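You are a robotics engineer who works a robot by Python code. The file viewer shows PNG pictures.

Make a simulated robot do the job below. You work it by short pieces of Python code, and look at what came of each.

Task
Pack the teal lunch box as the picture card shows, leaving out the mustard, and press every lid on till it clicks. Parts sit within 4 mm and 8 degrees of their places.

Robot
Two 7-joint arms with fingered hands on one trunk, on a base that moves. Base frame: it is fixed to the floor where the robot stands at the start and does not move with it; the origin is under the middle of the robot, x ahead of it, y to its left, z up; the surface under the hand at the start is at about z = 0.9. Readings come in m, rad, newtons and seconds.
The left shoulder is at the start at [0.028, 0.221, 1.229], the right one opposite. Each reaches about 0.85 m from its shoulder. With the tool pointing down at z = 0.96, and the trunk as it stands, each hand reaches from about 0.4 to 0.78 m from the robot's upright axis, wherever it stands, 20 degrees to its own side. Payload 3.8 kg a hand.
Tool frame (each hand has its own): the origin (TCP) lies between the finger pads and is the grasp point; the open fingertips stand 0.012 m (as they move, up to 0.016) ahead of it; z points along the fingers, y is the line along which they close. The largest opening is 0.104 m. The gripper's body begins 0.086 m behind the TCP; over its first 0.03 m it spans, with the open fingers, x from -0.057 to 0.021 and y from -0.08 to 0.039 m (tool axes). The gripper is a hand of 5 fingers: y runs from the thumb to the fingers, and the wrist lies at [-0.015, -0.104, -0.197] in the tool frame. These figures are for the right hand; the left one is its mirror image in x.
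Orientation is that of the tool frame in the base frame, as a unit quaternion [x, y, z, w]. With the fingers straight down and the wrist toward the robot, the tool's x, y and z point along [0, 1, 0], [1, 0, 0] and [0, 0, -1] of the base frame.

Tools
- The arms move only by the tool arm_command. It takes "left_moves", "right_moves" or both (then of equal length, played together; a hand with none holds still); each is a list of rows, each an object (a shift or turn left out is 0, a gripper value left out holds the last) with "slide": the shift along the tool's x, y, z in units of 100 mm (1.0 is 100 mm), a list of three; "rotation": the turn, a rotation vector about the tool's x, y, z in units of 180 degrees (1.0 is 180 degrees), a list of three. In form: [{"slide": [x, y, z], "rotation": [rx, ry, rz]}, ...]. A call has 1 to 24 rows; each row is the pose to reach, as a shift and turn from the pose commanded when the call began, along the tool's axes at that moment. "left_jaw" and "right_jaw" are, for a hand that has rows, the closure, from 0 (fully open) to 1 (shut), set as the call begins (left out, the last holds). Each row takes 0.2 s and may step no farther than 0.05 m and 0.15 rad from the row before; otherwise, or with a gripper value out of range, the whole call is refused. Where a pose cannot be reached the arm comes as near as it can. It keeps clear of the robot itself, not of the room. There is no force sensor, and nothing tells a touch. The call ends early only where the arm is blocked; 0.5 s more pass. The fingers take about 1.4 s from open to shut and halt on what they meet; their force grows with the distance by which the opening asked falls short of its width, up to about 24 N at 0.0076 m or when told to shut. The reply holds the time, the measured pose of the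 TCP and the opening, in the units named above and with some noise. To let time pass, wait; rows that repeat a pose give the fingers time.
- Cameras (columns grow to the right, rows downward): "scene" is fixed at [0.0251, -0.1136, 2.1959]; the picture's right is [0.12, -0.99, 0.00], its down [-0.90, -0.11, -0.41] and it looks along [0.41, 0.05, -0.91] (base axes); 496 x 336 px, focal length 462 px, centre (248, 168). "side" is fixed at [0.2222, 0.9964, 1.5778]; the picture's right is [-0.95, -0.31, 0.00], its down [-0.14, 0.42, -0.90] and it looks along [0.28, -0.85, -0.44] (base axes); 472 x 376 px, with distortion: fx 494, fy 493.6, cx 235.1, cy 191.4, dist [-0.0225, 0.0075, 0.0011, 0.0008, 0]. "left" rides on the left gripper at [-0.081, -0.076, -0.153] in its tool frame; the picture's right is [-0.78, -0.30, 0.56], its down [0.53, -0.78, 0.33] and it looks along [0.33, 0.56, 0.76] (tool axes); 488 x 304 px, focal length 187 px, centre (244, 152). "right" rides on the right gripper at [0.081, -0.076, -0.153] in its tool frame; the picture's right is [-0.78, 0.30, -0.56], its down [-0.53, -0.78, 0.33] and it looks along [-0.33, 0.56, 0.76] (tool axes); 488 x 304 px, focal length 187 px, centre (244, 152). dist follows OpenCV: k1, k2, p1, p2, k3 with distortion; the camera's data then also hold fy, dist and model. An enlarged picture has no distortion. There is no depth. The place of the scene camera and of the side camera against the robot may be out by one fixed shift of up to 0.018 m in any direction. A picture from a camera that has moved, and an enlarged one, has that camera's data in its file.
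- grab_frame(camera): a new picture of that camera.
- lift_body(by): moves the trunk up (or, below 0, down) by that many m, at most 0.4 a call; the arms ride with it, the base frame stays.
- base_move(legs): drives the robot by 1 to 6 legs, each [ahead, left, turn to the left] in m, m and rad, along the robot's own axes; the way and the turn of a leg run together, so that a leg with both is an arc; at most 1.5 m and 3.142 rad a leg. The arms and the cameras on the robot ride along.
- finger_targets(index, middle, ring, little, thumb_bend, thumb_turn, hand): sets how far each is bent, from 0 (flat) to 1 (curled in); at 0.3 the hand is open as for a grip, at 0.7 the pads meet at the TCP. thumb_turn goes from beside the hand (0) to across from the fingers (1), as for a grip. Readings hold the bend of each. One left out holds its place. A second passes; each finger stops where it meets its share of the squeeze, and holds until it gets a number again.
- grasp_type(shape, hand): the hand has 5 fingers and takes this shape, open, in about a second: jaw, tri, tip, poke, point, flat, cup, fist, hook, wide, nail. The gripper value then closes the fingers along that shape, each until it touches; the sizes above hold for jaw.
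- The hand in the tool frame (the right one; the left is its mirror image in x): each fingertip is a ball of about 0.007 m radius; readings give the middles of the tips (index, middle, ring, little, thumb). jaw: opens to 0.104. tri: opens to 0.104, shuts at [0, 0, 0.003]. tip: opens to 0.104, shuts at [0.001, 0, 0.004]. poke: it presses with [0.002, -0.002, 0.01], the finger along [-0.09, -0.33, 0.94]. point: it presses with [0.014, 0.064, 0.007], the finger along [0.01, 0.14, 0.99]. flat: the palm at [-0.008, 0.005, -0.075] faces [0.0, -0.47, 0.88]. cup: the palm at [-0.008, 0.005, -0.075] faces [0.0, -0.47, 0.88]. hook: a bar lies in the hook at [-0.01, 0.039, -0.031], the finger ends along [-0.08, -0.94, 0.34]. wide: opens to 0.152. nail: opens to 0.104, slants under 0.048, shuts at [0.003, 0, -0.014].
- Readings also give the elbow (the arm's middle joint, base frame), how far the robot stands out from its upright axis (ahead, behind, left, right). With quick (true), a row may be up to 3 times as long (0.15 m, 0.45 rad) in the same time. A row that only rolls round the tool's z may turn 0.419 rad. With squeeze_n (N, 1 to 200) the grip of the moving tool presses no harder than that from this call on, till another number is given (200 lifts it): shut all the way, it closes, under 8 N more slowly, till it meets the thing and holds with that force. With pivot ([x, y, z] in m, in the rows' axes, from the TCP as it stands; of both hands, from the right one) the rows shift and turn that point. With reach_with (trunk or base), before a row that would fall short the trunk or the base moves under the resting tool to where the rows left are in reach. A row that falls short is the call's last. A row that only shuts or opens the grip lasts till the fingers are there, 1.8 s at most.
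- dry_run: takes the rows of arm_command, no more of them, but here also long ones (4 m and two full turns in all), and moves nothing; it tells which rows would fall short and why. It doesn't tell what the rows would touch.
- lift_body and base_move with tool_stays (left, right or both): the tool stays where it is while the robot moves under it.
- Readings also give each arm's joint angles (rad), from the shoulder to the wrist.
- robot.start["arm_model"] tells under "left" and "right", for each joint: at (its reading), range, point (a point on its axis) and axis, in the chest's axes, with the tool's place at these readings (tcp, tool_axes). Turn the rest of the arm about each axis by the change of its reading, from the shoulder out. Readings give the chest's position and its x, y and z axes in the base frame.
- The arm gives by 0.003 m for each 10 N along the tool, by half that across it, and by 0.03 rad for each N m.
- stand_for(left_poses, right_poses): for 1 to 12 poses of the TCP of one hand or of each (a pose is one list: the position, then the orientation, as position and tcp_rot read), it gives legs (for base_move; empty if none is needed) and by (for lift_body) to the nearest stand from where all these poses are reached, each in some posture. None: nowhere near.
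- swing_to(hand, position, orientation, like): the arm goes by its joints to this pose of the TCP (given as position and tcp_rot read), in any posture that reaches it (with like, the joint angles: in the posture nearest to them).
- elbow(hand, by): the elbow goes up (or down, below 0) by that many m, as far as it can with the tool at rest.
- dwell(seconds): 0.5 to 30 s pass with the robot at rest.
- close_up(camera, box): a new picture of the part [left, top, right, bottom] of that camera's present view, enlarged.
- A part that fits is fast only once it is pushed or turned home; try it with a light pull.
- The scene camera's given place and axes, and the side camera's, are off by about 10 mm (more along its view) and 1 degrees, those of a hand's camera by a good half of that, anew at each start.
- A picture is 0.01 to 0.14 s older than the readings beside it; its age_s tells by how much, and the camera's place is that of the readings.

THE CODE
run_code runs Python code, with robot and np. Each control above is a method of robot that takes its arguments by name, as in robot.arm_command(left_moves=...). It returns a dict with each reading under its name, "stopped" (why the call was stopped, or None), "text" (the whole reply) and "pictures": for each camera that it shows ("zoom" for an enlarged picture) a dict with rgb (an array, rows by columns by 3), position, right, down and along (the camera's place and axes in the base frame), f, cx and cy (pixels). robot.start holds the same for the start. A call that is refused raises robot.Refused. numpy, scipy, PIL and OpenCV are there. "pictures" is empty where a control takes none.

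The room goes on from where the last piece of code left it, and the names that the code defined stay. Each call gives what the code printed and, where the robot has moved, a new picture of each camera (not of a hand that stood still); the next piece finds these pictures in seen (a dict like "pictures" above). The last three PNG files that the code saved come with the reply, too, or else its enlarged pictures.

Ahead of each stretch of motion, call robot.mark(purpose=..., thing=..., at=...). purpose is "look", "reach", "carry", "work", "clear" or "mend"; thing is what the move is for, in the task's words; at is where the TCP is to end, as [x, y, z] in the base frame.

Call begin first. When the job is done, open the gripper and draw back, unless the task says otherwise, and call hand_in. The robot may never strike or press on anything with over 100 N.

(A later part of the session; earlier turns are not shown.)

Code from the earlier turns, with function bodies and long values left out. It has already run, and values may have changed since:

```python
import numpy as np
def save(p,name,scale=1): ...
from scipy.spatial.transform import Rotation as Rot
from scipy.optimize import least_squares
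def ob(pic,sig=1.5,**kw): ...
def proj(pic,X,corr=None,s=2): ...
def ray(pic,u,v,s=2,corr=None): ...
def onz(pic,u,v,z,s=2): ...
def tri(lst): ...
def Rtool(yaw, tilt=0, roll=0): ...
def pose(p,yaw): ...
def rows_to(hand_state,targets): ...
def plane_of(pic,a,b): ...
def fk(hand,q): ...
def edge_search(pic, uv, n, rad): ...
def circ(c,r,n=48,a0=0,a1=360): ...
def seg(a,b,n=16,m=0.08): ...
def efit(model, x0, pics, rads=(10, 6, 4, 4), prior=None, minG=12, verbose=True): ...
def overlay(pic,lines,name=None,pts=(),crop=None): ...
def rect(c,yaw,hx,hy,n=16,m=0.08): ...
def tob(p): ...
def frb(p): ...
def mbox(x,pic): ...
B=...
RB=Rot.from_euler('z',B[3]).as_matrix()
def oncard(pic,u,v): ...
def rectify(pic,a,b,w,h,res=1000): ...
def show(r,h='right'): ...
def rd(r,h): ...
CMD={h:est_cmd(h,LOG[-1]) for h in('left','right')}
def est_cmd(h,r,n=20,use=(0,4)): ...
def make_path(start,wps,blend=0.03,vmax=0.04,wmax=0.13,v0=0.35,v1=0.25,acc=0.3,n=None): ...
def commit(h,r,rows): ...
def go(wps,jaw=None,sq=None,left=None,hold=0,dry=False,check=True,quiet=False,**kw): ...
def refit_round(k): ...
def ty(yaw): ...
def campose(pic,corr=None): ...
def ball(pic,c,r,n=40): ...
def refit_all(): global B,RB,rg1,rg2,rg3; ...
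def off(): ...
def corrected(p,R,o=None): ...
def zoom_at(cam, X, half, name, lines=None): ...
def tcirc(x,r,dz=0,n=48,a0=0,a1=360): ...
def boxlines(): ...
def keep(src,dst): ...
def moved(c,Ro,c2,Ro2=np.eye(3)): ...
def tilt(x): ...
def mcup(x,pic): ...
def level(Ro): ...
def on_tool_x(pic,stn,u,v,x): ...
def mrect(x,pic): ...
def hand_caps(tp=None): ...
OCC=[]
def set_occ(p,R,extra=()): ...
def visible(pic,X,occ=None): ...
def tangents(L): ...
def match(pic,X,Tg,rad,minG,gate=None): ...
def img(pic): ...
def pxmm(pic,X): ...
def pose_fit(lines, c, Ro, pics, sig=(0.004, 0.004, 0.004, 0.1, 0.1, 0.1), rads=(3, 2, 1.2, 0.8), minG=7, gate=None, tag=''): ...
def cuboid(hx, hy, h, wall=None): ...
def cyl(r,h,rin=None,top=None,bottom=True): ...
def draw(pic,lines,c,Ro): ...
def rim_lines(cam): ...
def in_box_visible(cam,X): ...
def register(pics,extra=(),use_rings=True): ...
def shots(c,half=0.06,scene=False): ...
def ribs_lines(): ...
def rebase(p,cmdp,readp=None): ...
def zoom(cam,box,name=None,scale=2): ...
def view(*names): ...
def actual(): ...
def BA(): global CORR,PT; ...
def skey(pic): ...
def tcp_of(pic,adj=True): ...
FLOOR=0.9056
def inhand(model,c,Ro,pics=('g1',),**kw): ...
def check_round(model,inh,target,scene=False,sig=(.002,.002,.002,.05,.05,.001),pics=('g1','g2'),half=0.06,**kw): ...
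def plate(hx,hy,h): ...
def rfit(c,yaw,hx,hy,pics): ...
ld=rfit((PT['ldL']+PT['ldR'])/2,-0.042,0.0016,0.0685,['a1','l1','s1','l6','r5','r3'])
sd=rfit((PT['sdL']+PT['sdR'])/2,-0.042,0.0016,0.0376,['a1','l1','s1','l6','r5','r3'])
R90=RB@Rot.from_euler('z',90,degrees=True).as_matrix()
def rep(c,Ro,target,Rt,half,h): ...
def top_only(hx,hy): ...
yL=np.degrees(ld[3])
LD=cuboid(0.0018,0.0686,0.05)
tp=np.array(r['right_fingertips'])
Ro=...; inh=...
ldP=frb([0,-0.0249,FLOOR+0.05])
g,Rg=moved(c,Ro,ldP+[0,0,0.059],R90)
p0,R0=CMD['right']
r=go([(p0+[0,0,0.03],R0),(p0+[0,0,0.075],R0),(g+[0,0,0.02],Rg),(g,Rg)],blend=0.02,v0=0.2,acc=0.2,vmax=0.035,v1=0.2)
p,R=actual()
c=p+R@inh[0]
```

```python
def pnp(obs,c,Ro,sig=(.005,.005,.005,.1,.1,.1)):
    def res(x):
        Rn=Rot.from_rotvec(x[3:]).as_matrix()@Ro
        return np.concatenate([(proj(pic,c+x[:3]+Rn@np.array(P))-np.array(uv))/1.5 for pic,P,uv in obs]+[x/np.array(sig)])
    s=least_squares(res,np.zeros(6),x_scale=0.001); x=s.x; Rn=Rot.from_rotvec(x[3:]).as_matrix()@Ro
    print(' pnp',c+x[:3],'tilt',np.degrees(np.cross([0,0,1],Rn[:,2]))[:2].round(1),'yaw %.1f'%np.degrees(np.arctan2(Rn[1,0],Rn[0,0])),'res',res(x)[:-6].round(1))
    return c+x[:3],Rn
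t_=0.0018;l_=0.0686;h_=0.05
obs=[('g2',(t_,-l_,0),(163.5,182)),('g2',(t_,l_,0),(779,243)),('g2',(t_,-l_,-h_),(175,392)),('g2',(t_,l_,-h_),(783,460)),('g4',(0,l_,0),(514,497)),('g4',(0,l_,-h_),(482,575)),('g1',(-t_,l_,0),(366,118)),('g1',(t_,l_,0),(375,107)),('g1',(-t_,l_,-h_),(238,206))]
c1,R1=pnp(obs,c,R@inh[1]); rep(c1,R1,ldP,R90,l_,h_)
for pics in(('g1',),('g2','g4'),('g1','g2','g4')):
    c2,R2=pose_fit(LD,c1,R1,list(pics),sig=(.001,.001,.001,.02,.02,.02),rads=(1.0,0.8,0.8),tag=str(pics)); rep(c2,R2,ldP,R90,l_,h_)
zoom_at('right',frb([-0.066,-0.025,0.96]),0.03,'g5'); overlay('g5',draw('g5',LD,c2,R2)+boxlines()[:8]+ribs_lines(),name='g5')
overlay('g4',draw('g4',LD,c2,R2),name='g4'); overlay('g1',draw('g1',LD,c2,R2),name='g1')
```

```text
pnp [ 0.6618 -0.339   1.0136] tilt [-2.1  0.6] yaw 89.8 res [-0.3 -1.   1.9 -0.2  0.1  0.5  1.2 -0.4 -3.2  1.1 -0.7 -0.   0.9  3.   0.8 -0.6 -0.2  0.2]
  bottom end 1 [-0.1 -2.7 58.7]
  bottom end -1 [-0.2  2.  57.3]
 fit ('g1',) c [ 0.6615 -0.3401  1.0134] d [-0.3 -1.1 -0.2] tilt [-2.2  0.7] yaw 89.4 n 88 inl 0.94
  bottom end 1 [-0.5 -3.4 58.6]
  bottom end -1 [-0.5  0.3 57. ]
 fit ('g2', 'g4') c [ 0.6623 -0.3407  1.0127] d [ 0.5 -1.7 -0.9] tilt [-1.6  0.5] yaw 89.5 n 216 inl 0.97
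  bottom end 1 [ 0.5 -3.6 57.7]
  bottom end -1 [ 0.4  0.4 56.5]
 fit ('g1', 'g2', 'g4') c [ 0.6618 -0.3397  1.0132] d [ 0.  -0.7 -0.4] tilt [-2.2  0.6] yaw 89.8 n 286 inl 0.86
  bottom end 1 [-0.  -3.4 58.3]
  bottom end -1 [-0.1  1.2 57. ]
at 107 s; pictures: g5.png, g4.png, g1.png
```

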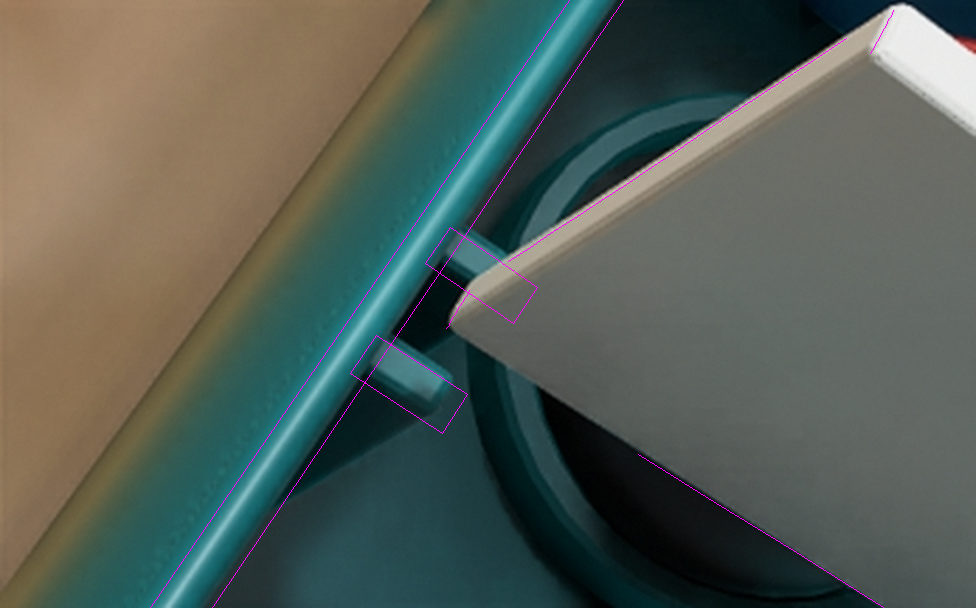

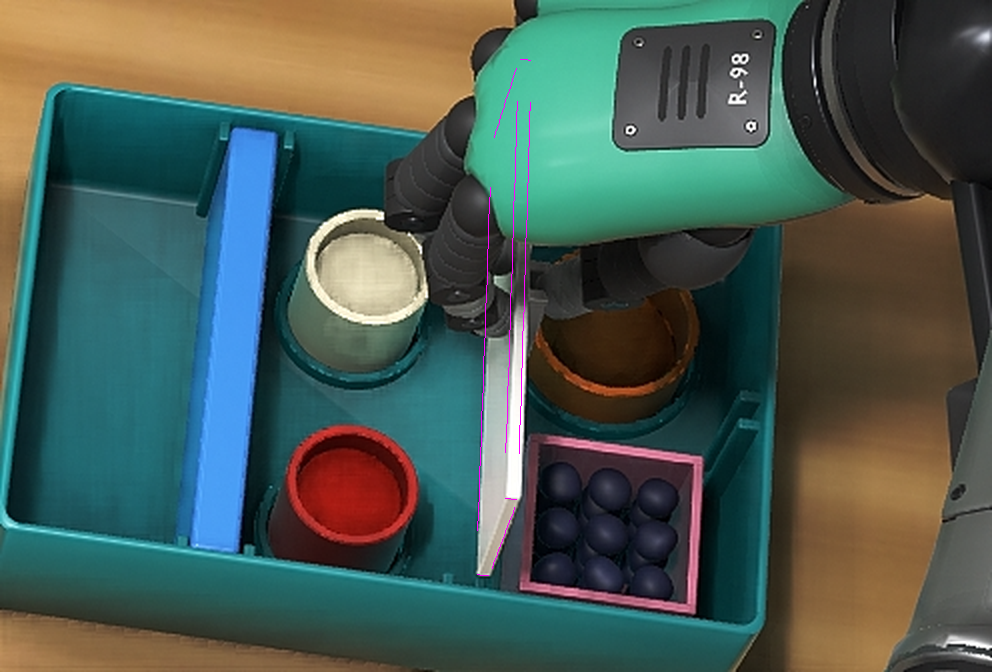

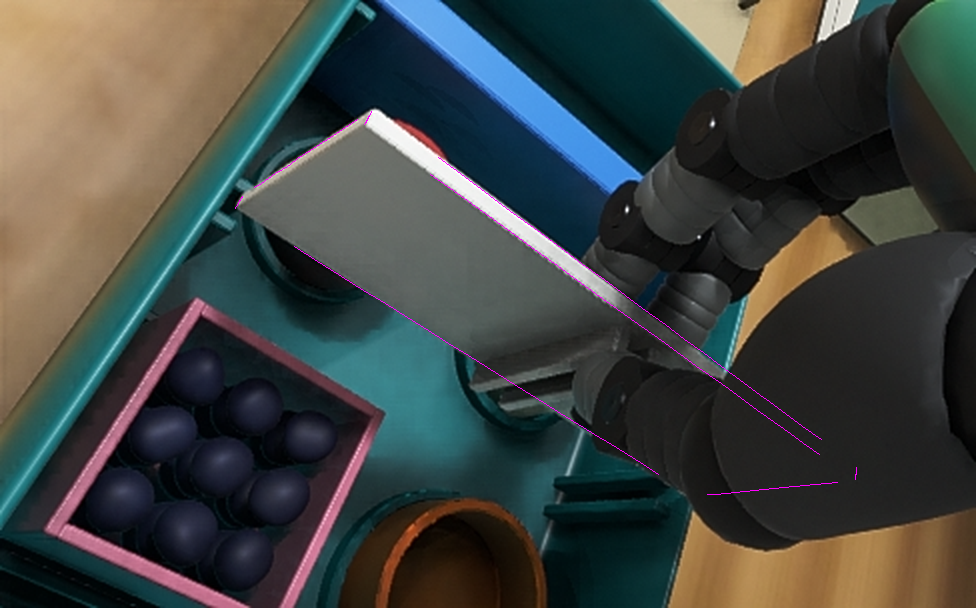

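```python
cE=np.array([0.6621,-0.3405,1.0129]); RE=Rot.from_rotvec(np.radians([-1.9,0.55,0])).as_matrix()@Rot.from_euler('z',89.45,degrees=True).as_matrix()
RT=Rot.from_rotvec(np.radians([-1.9,0,0])).as_matrix()@R90
bot=frb([0,-0.0250,FLOOR]); cT=bot+RT@np.array([0,0,0.05])
g,Rg=moved(cE,RE,cT+[0,0,0.05],RT); print(g+Rg@[-0.015,-0.104,-0.197],CMD['right'][0]+CMD['right'][1]@[-0.015,-0.104,-0.197])
r=go([(g+[0,0,0.005],Rg),(g,Rg)],vmax=0.005,blend=0.001,v0=0.6); print(r['right_fingertips'],r['stands out'])
c=cT+[0,0,0.05]; p,R=actual(); set_occ(p,R)
zoom_at('right',frb([-0.02,-0.025,0.965]),0.08,'g1'); zoom_at('side',c-[0,0,0.03],0.1,'g2'); zoom_at('scene',c-[0,0,0.03],0.12,'g4')
for pics in(('g1',),('g2','g4')):
    c1,R1=pose_fit(LD,c,RT,list(pics),sig=(.001,.001,.001,.02,.02,.02),rads=(1.3,0.8,0.8)); rep(c1,R1,ldP,R90,l_,h_)
for k in('g1','g2','g4'): overlay(k,ribs_lines() if k!='g2' else draw(k,LD,c1,R1),name=k)
```

```text
[ 0.6393 -0.451   1.1943] [ 0.6451 -0.4531  1.2019]
t 108.7 n 4 stop None cmd [ 0.6613 -0.3423  1.0005] err [ 0.5 -0.7 -0.2] rot [-0.05 -0.16  0.03] w 0.0049 idx [0.0093 0.0091 0.0034] th [ 0.0006 -0.0106  0.0024] elbow [0.3249, -0.3511, 1.2241] chest z 1.2333
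[[0.0093, 0.0091, 0.0034], [-0.0089, 0.0083, 0.0034], [-0.0252, -0.0043, -0.0659], [-0.0376, -0.0066, -0.0701], [0.0006, -0.0106, 0.0024]] [0.594, 0.387, 0.696, 0.611]
 fit  c [ 0.661  -0.3387  1.0056] d [-0.4  0.3 -0. ] tilt [-3.2 -0.7] yaw 86.8 n 53 inl 0.83
  bottom end 1 [ 0.3  0.2 48.9]
  bottom end -1 [ 0.3 -2.1 51.1]
 fit  c [ 0.6618 -0.3395  1.0055] d [ 0.4 -0.5 -0.1] tilt [-0.3 -0.6] yaw 86.6 n 211 inl 0.91
  bottom end 1 [ 0.9  2.3 49.1]
  bottom end -1 [ 0.9 -0.8 50.7]
at 109 s; pictures: scene, right, side, g1.png, g2.png, g4.png
```

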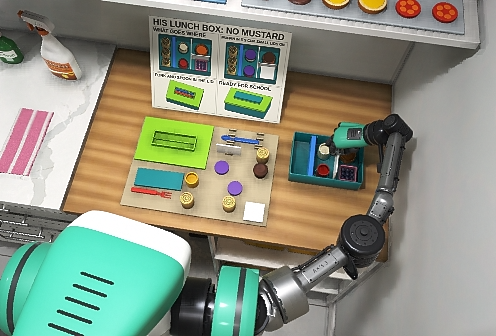

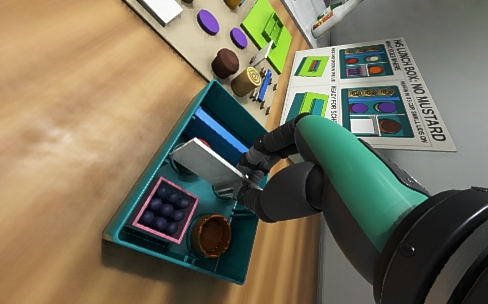

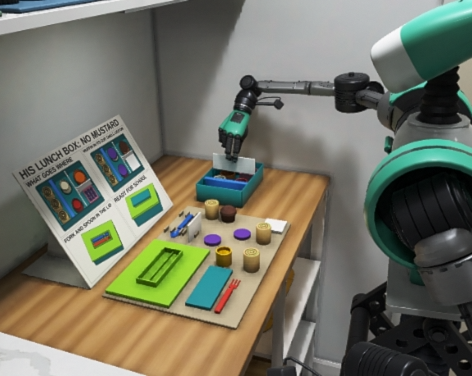

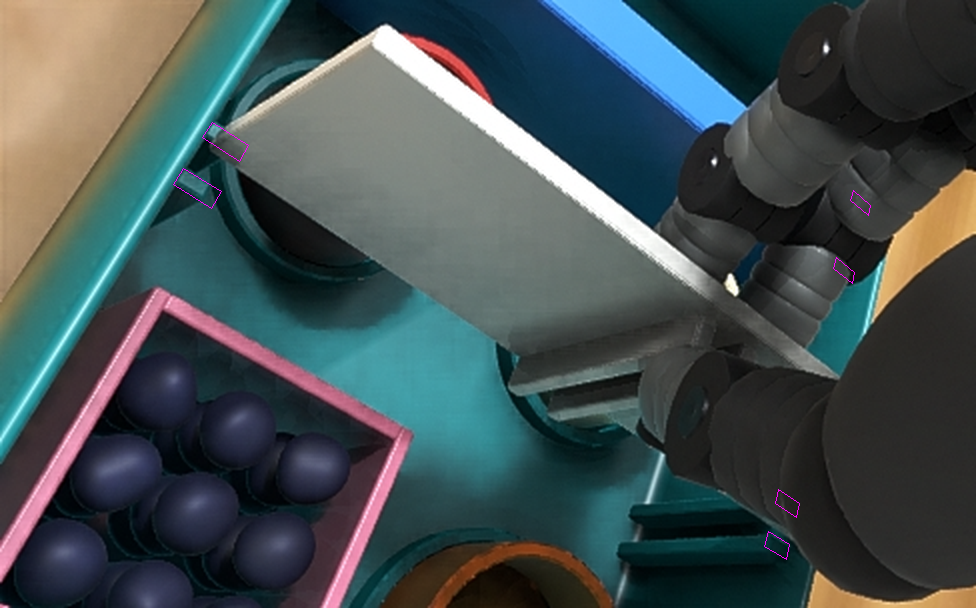

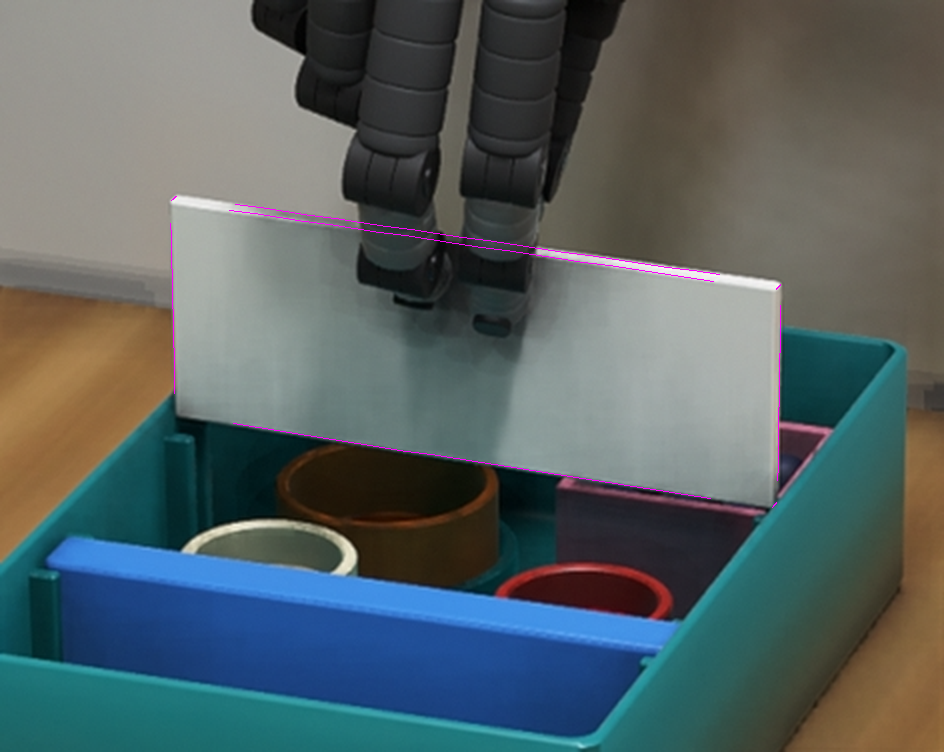

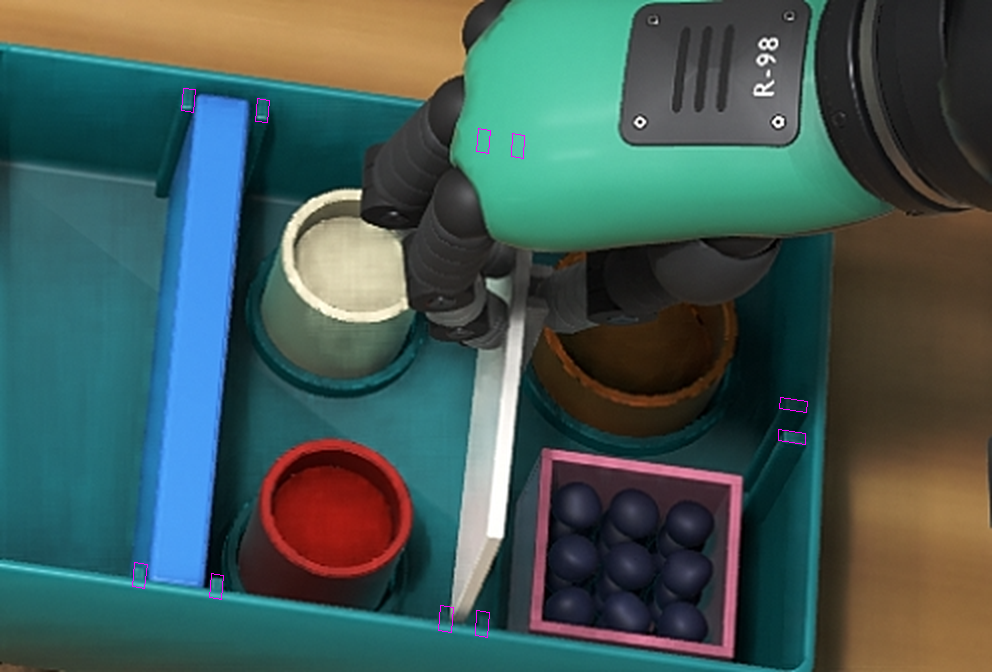

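```python
zoom_at('right',frb([-0.062,-0.025,0.955]),0.025,'g5'); zoom_at('right',frb([0.0,-0.03,0.955]),0.04,'g6')
obs=[('g2',(t_,-l_,0),(170.5,203)),('g2',(t_,l_,0),(776,291)),('g2',(t_,-l_,-h_),(176,416)),('g2',(t_,l_,-h_),(773,507)),('g4',(0,l_,0),(496,539)),('g4',(0,l_,-h_),(459,620)),('g1',(-t_,l_,0),(376,38)),('g1',(t_,l_,0),(386,24)),('g1',(-t_,l_,-h_),(212,148))]
c1,R1=pnp(obs,c1,R1); rep(c1,R1,ldP,R90,l_,h_)
for pics in(('g1','g5','g6'),('g2','g4'),('g1','g2','g4')):
    c2,R2=pose_fit(LD,c1,R1,list(pics),sig=(.001,.001,.001,.02,.02,.02),rads=(1.0,0.8,0.8),tag=str(pics)); rep(c2,R2,ldP,R90,l_,h_)
for k in('g5','g6'): overlay(k,draw(k,LD,c2,R2)+boxlines()[:8]+ribs_lines(),name=k)
```

```text
pnp [ 0.6611 -0.3376  1.0064] tilt [-1.1 -0.6] yaw 87.2 res [-0.5 -0.3  1.5 -1.1 -0.2 -0.6  1.5 -0.4 -3.4  0.6 -2.2  2.  -0.   3.5  1.3 -1.3 -0.2  0.9]
  bottom end 1 [ 0.1  2.7 50. ]
  bottom end -1 [ 0.1  1.2 51.6]
 fit ('g1', 'g5', 'g6') c [ 0.6606 -0.3391  1.0061] d [-0.5 -1.5 -0.3] tilt [-1.  -0.6] yaw 86.4 n 127 inl 0.88
  bottom end 1 [-0.4  2.3 49.8]
  bottom end -1 [-0.4 -1.1 51.3]
 fit ('g2', 'g4') c [ 0.6618 -0.3395  1.0055] d [ 0.7 -1.8 -0.9] tilt [-0.4 -0.6] yaw 86.6 n 212 inl 0.93
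  bottom end 1 [ 0.9  2.3 49.1]
  bottom end -1 [ 0.9 -0.8 50.7]
 fit ('g1', 'g2', 'g4') c [ 0.6607 -0.338   1.0062] d [-0.4 -0.4 -0.2] tilt [-0.4 -0.7] yaw 87.5 n 229 inl 0.70
  bottom end 1 [-0.2  2.6 49.8]
  bottom end -1 [-0.2  1.7 51.4]
at 109 s; pictures: g5.png, g6.png
```

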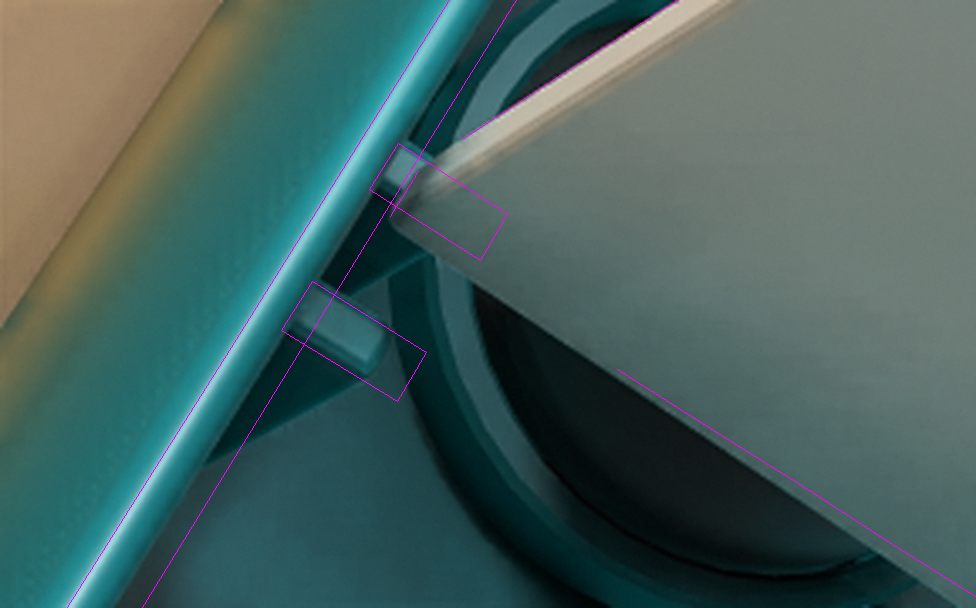

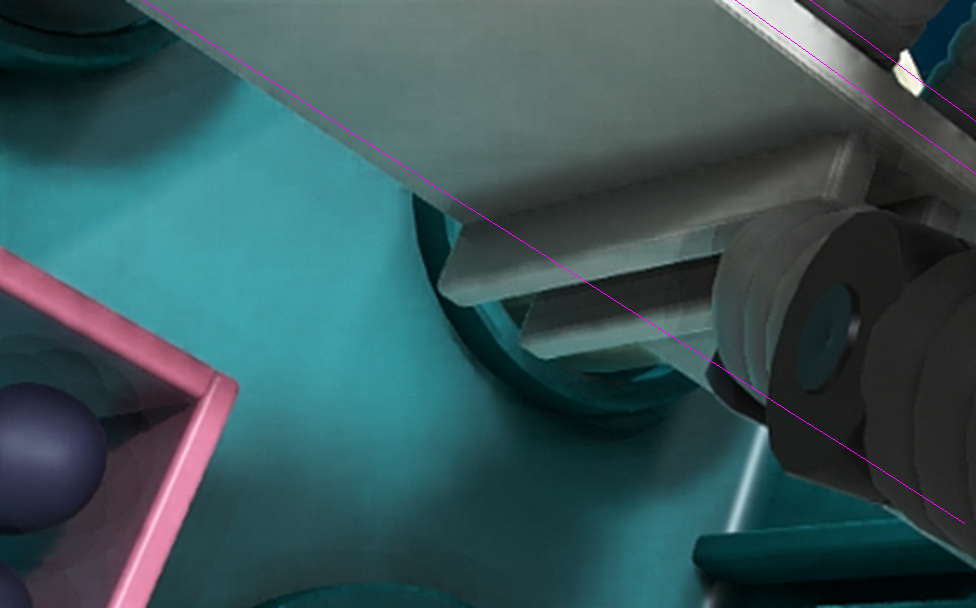

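```python
cE=np.array([0.6615,-0.3393,1.0057]); RE=Rot.from_rotvec(np.radians([-0.6,-0.6,0])).as_matrix()@Rot.from_euler('z',86.5,degrees=True).as_matrix()
RT=Rot.from_rotvec(np.radians([-0.6,0,0])).as_matrix()@R90; cT=bot+RT@np.array([0,0,0.05])
g,Rg=moved(cE,RE,cT+[0,0,0.041],RT)
rows=[(g+[0,0,0.009],Rg),(g,Rg)]
r=go(rows,vmax=0.003,wmax=0.012,blend=0.0005,v0=1,v1=0.8); print(r['right_fingertips'],r['stands out'])
c=cT+[0,0,0.041]; p,R=actual(); set_occ(p,R)
zoom_at('right',frb([-0.02,-0.025,0.96]),0.08,'g1'); zoom_at('side',c-[0,0,0.03],0.1,'g2'); zoom_at('scene',c-[0,0,0.03],0.12,'g4')
for pics in(('g1',),('g2','g4')):
    c1,R1=pose_fit(LD,c,RT,list(pics),sig=(.001,.001,.001,.02,.02,.02),rads=(1.3,0.8,0.8)); rep(c1,R1,ldP,R90,l_,h_)
view('g1','g2')
```

```text
t 110.2 n 6 stop None cmd [ 0.6612 -0.3431  0.9914] err [ 1.4 -0.3  0.2] rot [-0.11 -0.21 -0.15] w 0.0047 idx [0.0093 0.0091 0.0034] th [ 0.0006 -0.0106  0.0024] elbow [0.3341, -0.3476, 1.2182] chest z 1.2333
[[0.0093, 0.0091, 0.0034], [-0.0086, 0.0103, 0.0041], [-0.0252, -0.0043, -0.0659], [-0.0376, -0.0066, -0.0701], [0.0006, -0.0106, 0.0024]] [0.595, 0.387, 0.696, 0.612]
 fit  c [ 0.6606 -0.34    0.9969] d [-0.9  0.1  0.3] tilt [-0.6  0.8] yaw 88.2 n 80 inl 0.96
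  bottom end 1 [-1.6 -0.4 42.3]
  bottom end -1 [-1.6  0.4 40.4]
 fit  c [ 0.6613 -0.3407  0.9961] d [-0.1 -0.6 -0.5] tilt [ 0.  -0.4] yaw 88.6 n 147 inl 0.90
  bottom end 1 [ 0.2 -1.  40. ]
  bottom end -1 [ 0.2  0.8 40.9]
at 110 s; pictures: scene, right, side, g1.png, g2.png
```

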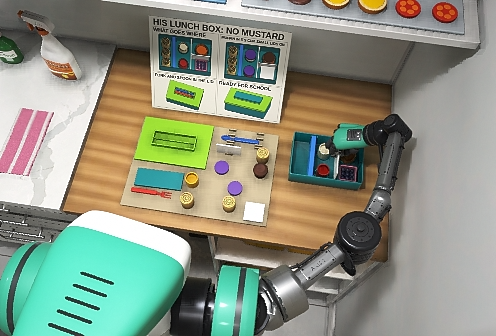

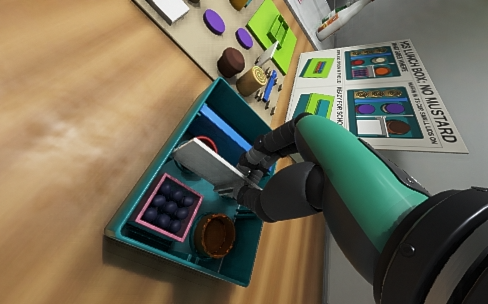

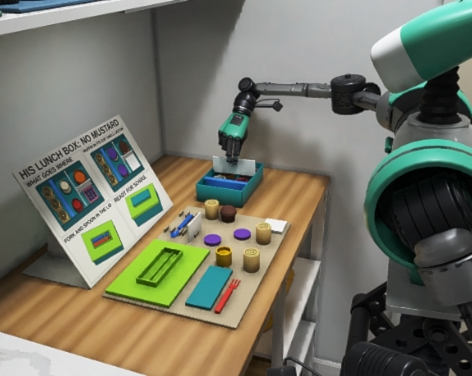

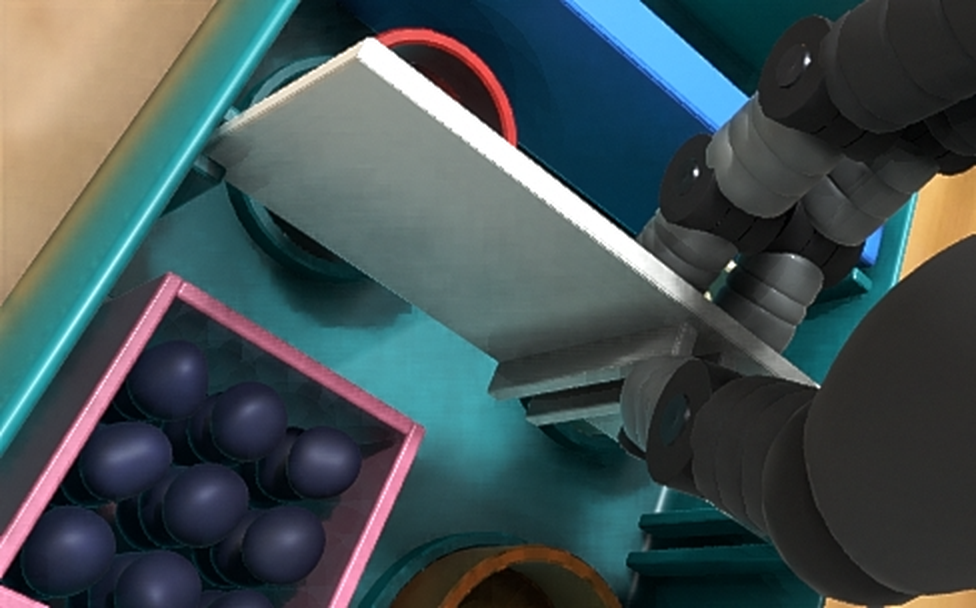

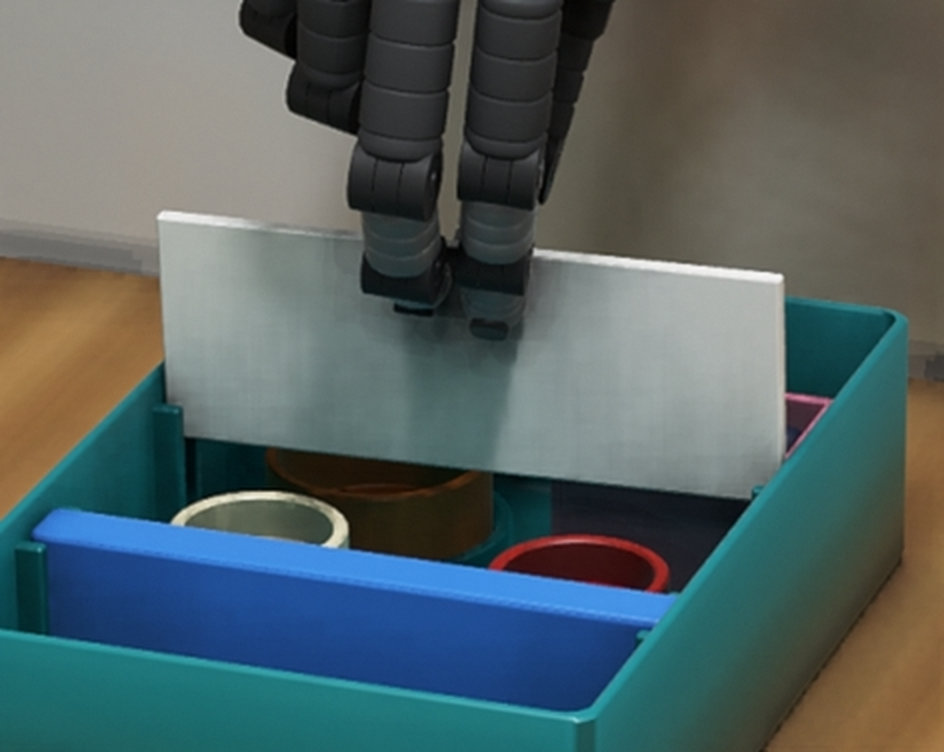

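```python
zoom_at('right',frb([-0.064,-0.025,0.953]),0.025,'g5'); zoom_at('side',frb([-0.06,-0.025,0.955]),0.04,'g6'); zoom_at('scene',frb([-0.06,-0.025,0.955]),0.06,'g7')
obs=[('g2',(t_,-l_,0),(159,218)),('g2',(t_,l_,0),(779,281)),('g1',(-t_,l_,0),(360,51)),('g1',(t_,l_,0),(371,37)),('g1',(-t_,l_,-h_),(205,153))]
c1,R1=pnp(obs,c1,R1,sig=(.001,.001,.003,.02,.1,.02))
for pics in(('g1',),('g2','g4')):
    c2,R2=pose_fit(LD,c1,R1,list(pics),sig=(.001,.001,.001,.02,.02,.02),rads=(1.3,0.8,0.8)); rep(c2,R2,ldP,R90,l_,h_)
view('g5','g6','g7')
```

```text
pnp [ 0.661  -0.3387  0.9979] tilt [1.  0.4] yaw 89.0 res [-0.9 -1.9  1.2  2.3  1.   3.4  1.8 -1.7 -3.2 -1.6]
 fit  c [ 0.6603 -0.3402  0.9977] d [-0.7 -1.5 -0.2] tilt [0.1 0.9] yaw 88.7 n 75 inl 0.92
  bottom end 1 [-1.9 -0.7 43.2]
  bottom end -1 [-1.9  1.3 41. ]
 fit  c [ 0.6618 -0.3404  0.9972] d [ 0.8 -1.7 -0.7] tilt [0.1 0.9] yaw 88.7 n 177 inl 0.97
  bottom end 1 [-0.4 -0.8 42.7]
  bottom end -1 [-0.4  1.2 40.6]
at 110 s; pictures: g5.png, g6.png, g7.png
```

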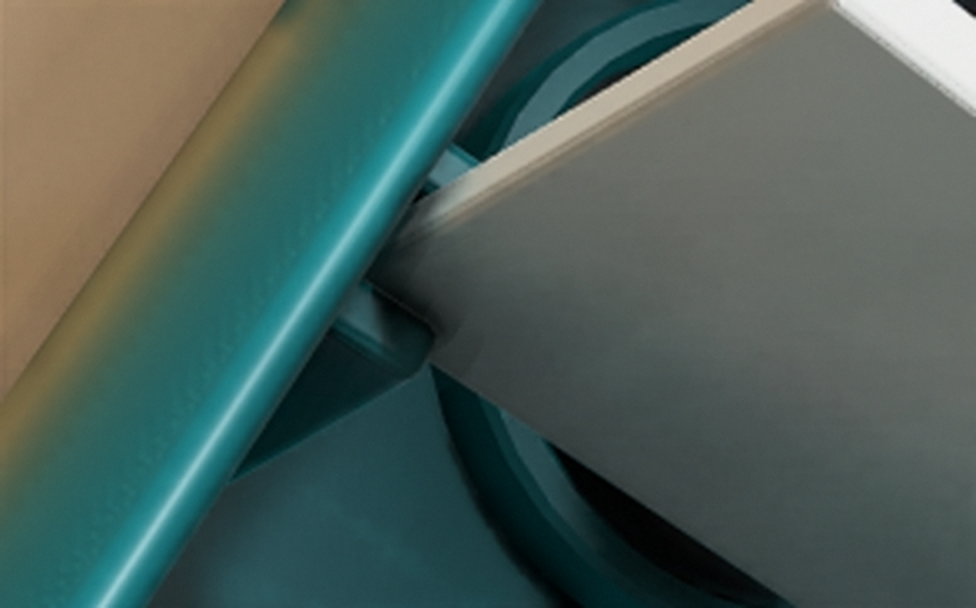

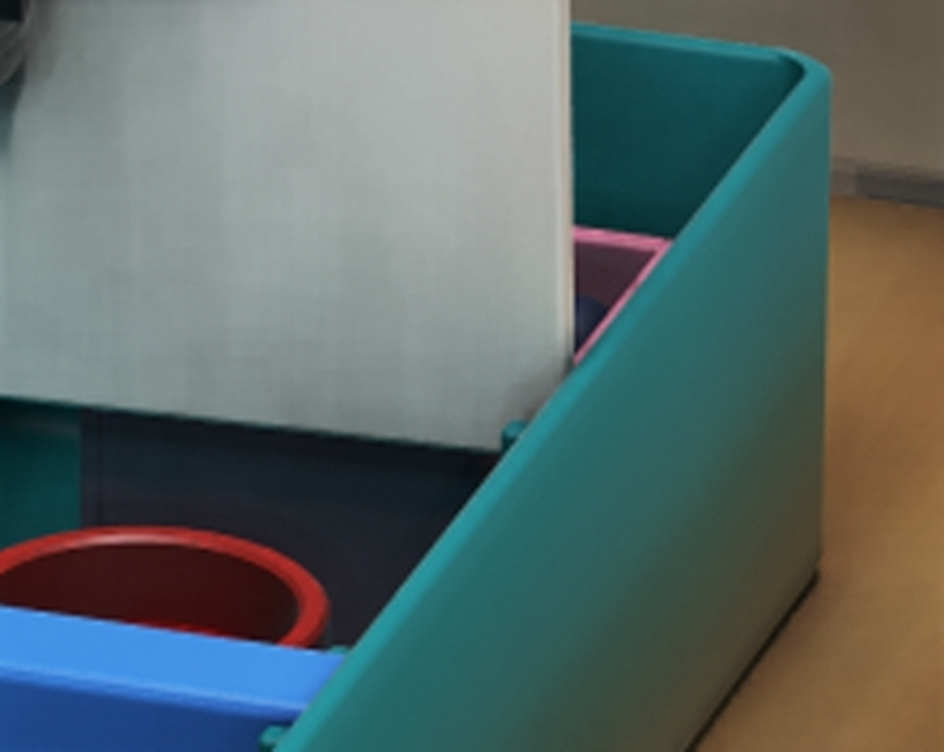

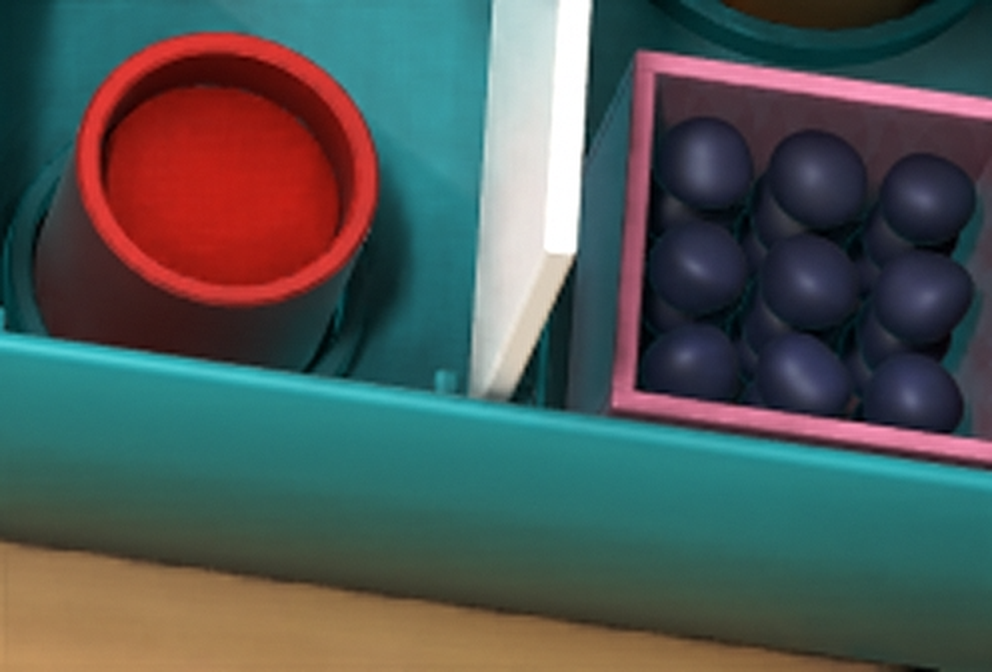

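```python
g,Rg=moved(c2,R2,ldP+[0,0,-0.001],RB@Rot.from_euler('z',90.15,degrees=True).as_matrix())
r=go([(g+[0,0,0.03],Rg),(g,Rg)],vmax=0.01,v1=0.2,acc=0.25,blend=0.003); print(r['right_fingertips'],r['stands out'])
p,R=actual(); set_occ(p,R); zoom_at('side',ldP,0.1,'g2'); zoom_at('scene',ldP,0.12,'g4')
c1,R1=pose_fit(top_only(0.0019,0.0686),ldP,R90,['g2','g4'],sig=(.002,.002,.003,.002,.03,.03),rads=(1.5,1.2,0.8)); print(tob(c1))
overlay('g2',draw('g2',top_only(0.0019,0.0686),ldP,R90),name='g2')
```

```text
t 111.9 n 8 stop None cmd [ 0.6609 -0.3432  0.9488] err [ 0.8 -0.1  0.8] rot [0.17 0.08 0.18] w 0.0047 idx [0.0093 0.0091 0.0034] th [ 0.0006 -0.0106  0.0024] elbow [0.3356, -0.3406, 1.2009] chest z 1.2333
[[0.0093, 0.0091, 0.0034], [-0.0086, 0.0103, 0.0041], [-0.0252, -0.0043, -0.0659], [-0.0376, -0.0066, -0.0701], [0.0006, -0.0106, 0.0024]] [0.593, 0.387, 0.696, 0.613]
 fit  c [ 0.6614 -0.3402  0.9559] d [-0.1  0.3  0.3] tilt [-0.  -0.1] yaw 88.4 n 130 inl 0.96
[-0.0001 -0.0246  0.9559]
at 112 s; pictures: scene, right, side, g2.png
```

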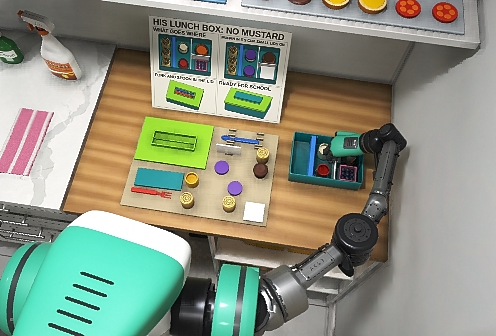

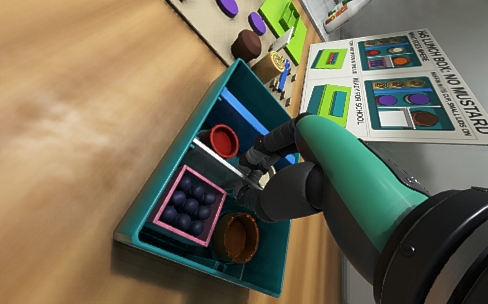

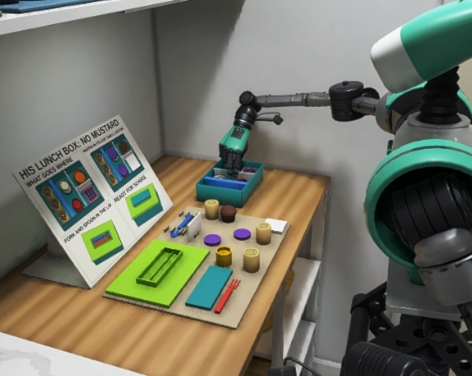

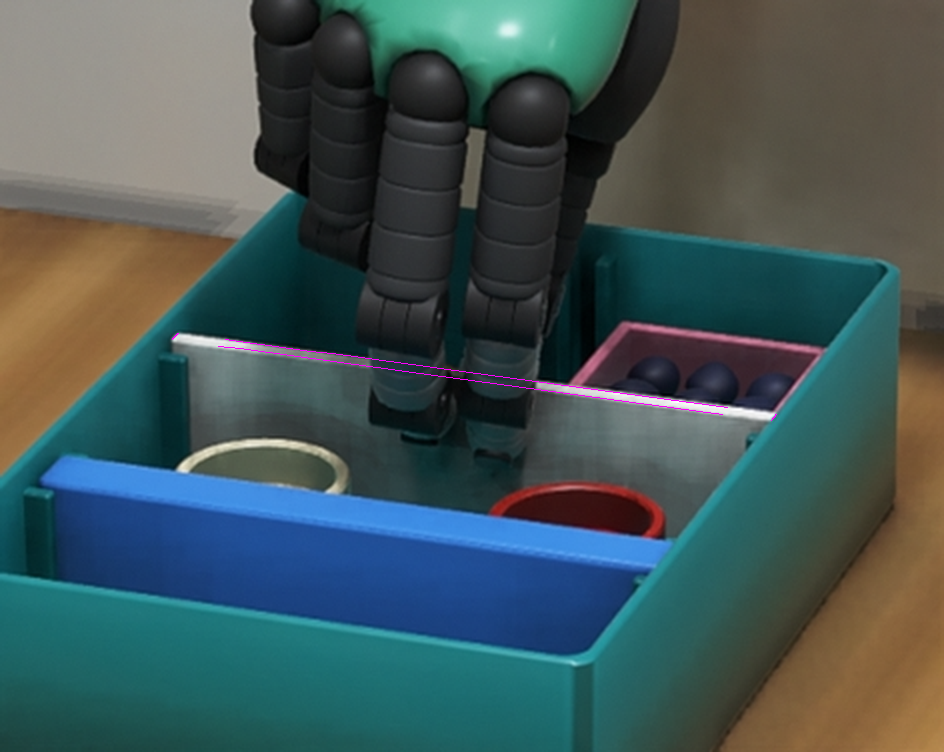

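```python
p0,R0=CMD['right']
robot.mark(purpose='clear',thing='long divider',at=(p0+[0,0,0.05]).tolist())
r=go([],hold=1,jaw=0.85)
yS=np.degrees(sd[3]); Rg=Rtool(yS); g=np.array([sd[0]+0.0003,sd[1],sd[2]-0.003])
robot.mark(purpose='reach',thing='short divider',at=g.tolist())
r=go([(p0+[0,0.001,0.02],R0),(p0+[0,0.02,0.06],R0),(g+[0,0,0.055],Rg),(g+[0,0,0.022],Rg)],v0=0.25,blend=0.02); print(r['right_fingertips'])
p,R=actual(); set_occ(p,R); zoom_at('right',sd[:3],0.07,'g1'); zoom_at('scene',B[:3],0.12,'g4')
SD=cuboid(0.0018,0.0377,0.05)
c,Ro=pose_fit(SD,sd[:3],Rot.from_euler('z',sd[3]).as_matrix(),['g1'],tag='sd',sig=(.002,.002,.001,.005,.005,.005),rads=(1.3,1,0.8))
tp=np.array(r['right_fingertips'])
overlay('g1',draw('g1',SD,c,Ro)+[ball('g1',p+R@tp[i],0.0065 if i<4 else 0.0077) for i in(0,1,4)],name='g1'); view('g4')
```

```text
t 113.5 n 1 stop None cmd [ 0.6609 -0.3432  0.9488] err [ 0.7 -0.3  0.2] rot [0.06 0.2  0.17] w 0.0144 idx [0.0094 0.0145 0.004 ] th [-0.0001 -0.0151  0.0033] elbow [0.3356, -0.3406, 1.2009] chest z 1.2333
t 117.5 n 18 stop None cmd [ 0.664  -0.0153  0.9793] err [ 0.6 -0.3 -0.4] rot [ 0.08 -0.08 -0.09] w 0.0144 idx [0.0094 0.0145 0.004 ] th [-0.0001 -0.0151  0.0033] elbow [0.3855, -0.289, 1.2726] chest z 1.2317
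[[0.0094, 0.0145, 0.004], [-0.0096, 0.0152, 0.0031], [-0.0245, -0.0063, -0.0555], [-0.0373, -0.0079, -0.0621], [-0.0001, -0.0151, 0.0033]]
 fit sd c [ 0.6634 -0.0141  0.9609] d [-0.3  1.2  0.6] tilt [-0.1  0.2] yaw -2.3 n 89 inl 0.99
at 118 s; pictures: scene, right, side, g1.png, g4.png
```

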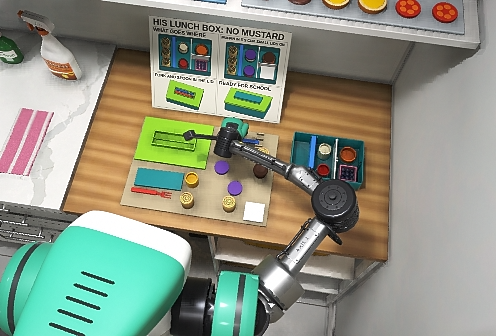

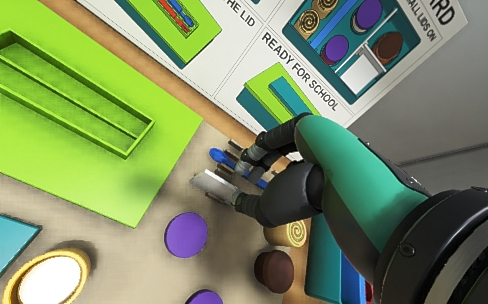

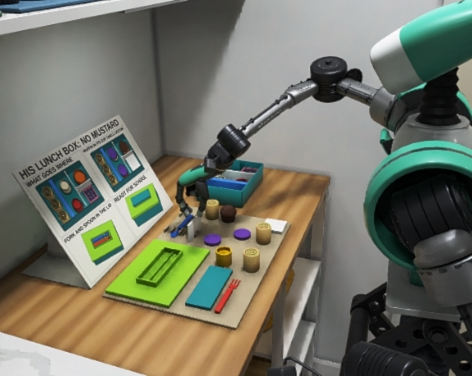

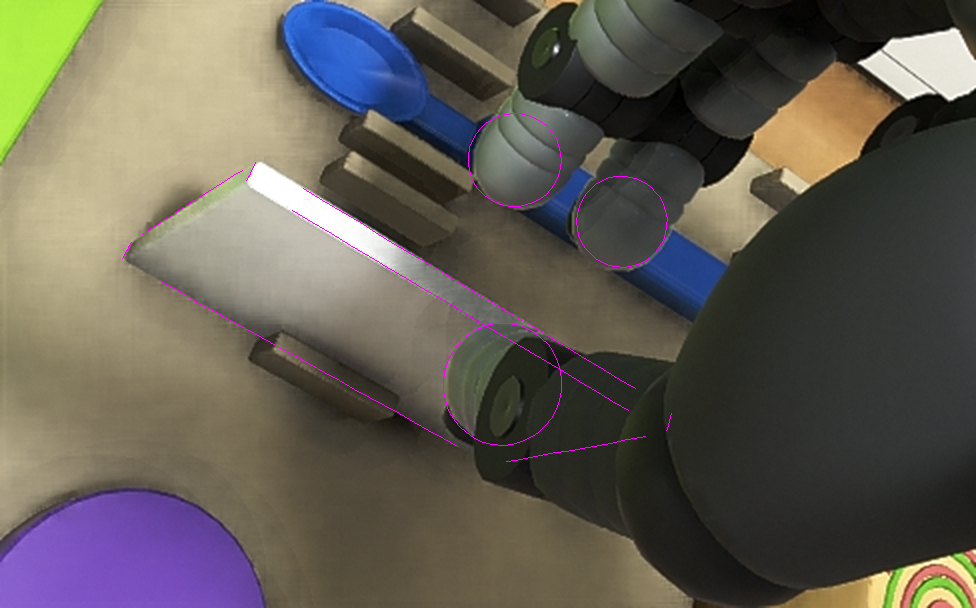

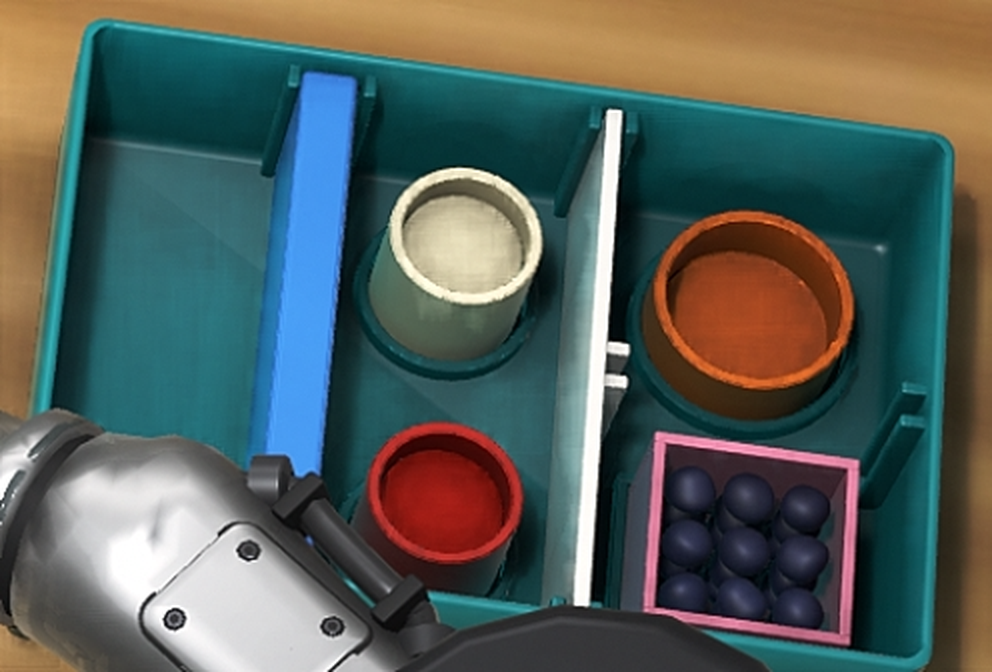

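```python
keep('g4','bx1')
OCC[:]=[]; cl,Rl=pose_fit(top_only(0.0019,0.0686),ldP,R90,['bx1'],sig=(.002,.002,.0001,.001,.001,.03),rads=(1.5,1.2,0.8)); print(tob(cl))
print([tob(onz('bx1',*a,0.9524)) for a in((618,347),(616,380),(913,389),(911,421),(295,72),(371,82))])
g=np.array([sd[0]+0.0003,sd[1]+0.0005,sd[2]-0.0025])
r=go([(g,Rg)],vmax=0.012)
r=go([],hold=1,jaw=1.0,sq=14); print(r['right_fingertips'])
zoom_at('right',sd[:3],0.07,'g1')
c,Ro,inh=inhand(SD,c,Ro,('g1',),sig=(.001,.001,.001,.03,.03,.03),rads=(1.3,1,0.8)); print(inh[0])
sdP=frb([0,-0.0658,FLOOR+0.05])
g,Rg=moved(sd[:3],Rot.from_euler('z',sd[3]).as_matrix(),sdP+[0,0,0.059],RB)
robot.mark(purpose='carry',thing='short divider',at=(g-[0,0,0.059]).tolist())
p0,R0=CMD['right']
r=go([(p0+[0,0,0.03],R0),(p0+[0,0,0.072],R0),(g+[0,0,0.018],Rg),(g,Rg)],blend=0.02,v0=0.2,acc=0.2,vmax=0.035,v1=0.2); print(r['right_fingertips'],r['stands out'])
p,R=actual(); c=p+R@inh[0]; set_occ(p,R)
zoom_at('right',c-[0.0,0,0.035],0.07,'g1'); zoom_at('side',c-[0,0,0.035],0.07,'g2'); zoom_at('scene',c-[0,0,0.04],0.1,'g4')
for k in('g1','g2','g4'): overlay(k,draw(k,SD,c,R@inh[1])+boxlines()[:8]+ribs_lines()+draw(k,top_only(0.0018,0.0686),cl,Rl),name=k)
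```

```text
fit  c [ 0.661  -0.3406  0.9556] d [-0.5 -0.1 -0. ] tilt [-0.  0.] yaw 88.3 n 72 inl 1.00
[-0.0005 -0.025   0.9556]
[array([ 0.0045, -0.0301,  0.9524]), array([-0.0045, -0.0302,  0.9524]), array([ 0.0043, -0.1019,  0.9524]), array([-0.0044, -0.1018,  0.9524]), array([0.0682, 0.0546, 0.9524]), array([0.0683, 0.0356, 0.9524])]
t 118.7 n 4 stop None cmd [ 0.664  -0.0148  0.9578] err [ 0.9 -1.1  0.4] rot [ 0.08 -0.08 -0.09] w 0.0144 idx [0.0094 0.0145 0.004 ] th [-0.0001 -0.0151  0.0033] elbow [0.3881, -0.2835, 1.2632] chest z 1.2317
t 119.9 n 1 stop None cmd [ 0.664  -0.0148  0.9578] err [ 0.9 -1.   0.5] rot [ 0.08 -0.08 -0.09] w 0.0 idx [0.0091 0.007  0.0038] th [ 0.0005 -0.0069  0.0026] elbow [0.3881, -0.2835, 1.2632] chest z 1.2317
[[0.0091, 0.007, 0.0038], [-0.0091, 0.0066, 0.0036], [-0.0252, -0.008, -0.0578], [-0.036, -0.0085, -0.064], [0.0005, -0.0069, 0.0026]]
 fit  c [ 0.6635 -0.0149  0.9624] d [ 0.1 -0.9  1.5] tilt [-0.6  2.4] yaw -3.0 n 85 inl 0.94
[-0.0002 -0.0011 -0.0047]
t 123.9 n 18 stop None cmd [ 0.6602 -0.3809  1.0121] err [ 0.1 -0.9 -0.1] rot [-0.24  0.09 -0.28] w 0.0 idx [0.0095 0.006  0.0042] th [ 0.0005 -0.0069  0.0026] elbow [0.2247, -0.4024, 1.2446] chest z 1.2339
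[[0.0095, 0.006, 0.0042], [-0.0091, 0.0066, 0.0036], [-0.0255, -0.0056, -0.0649], [-0.0361, -0.0048, -0.0707], [0.0005, -0.0069, 0.0026]] [0.59, 0.387, 0.696, 0.559]
at 124 s; pictures: scene, right, side, g1.png, g2.png, g4.png
```

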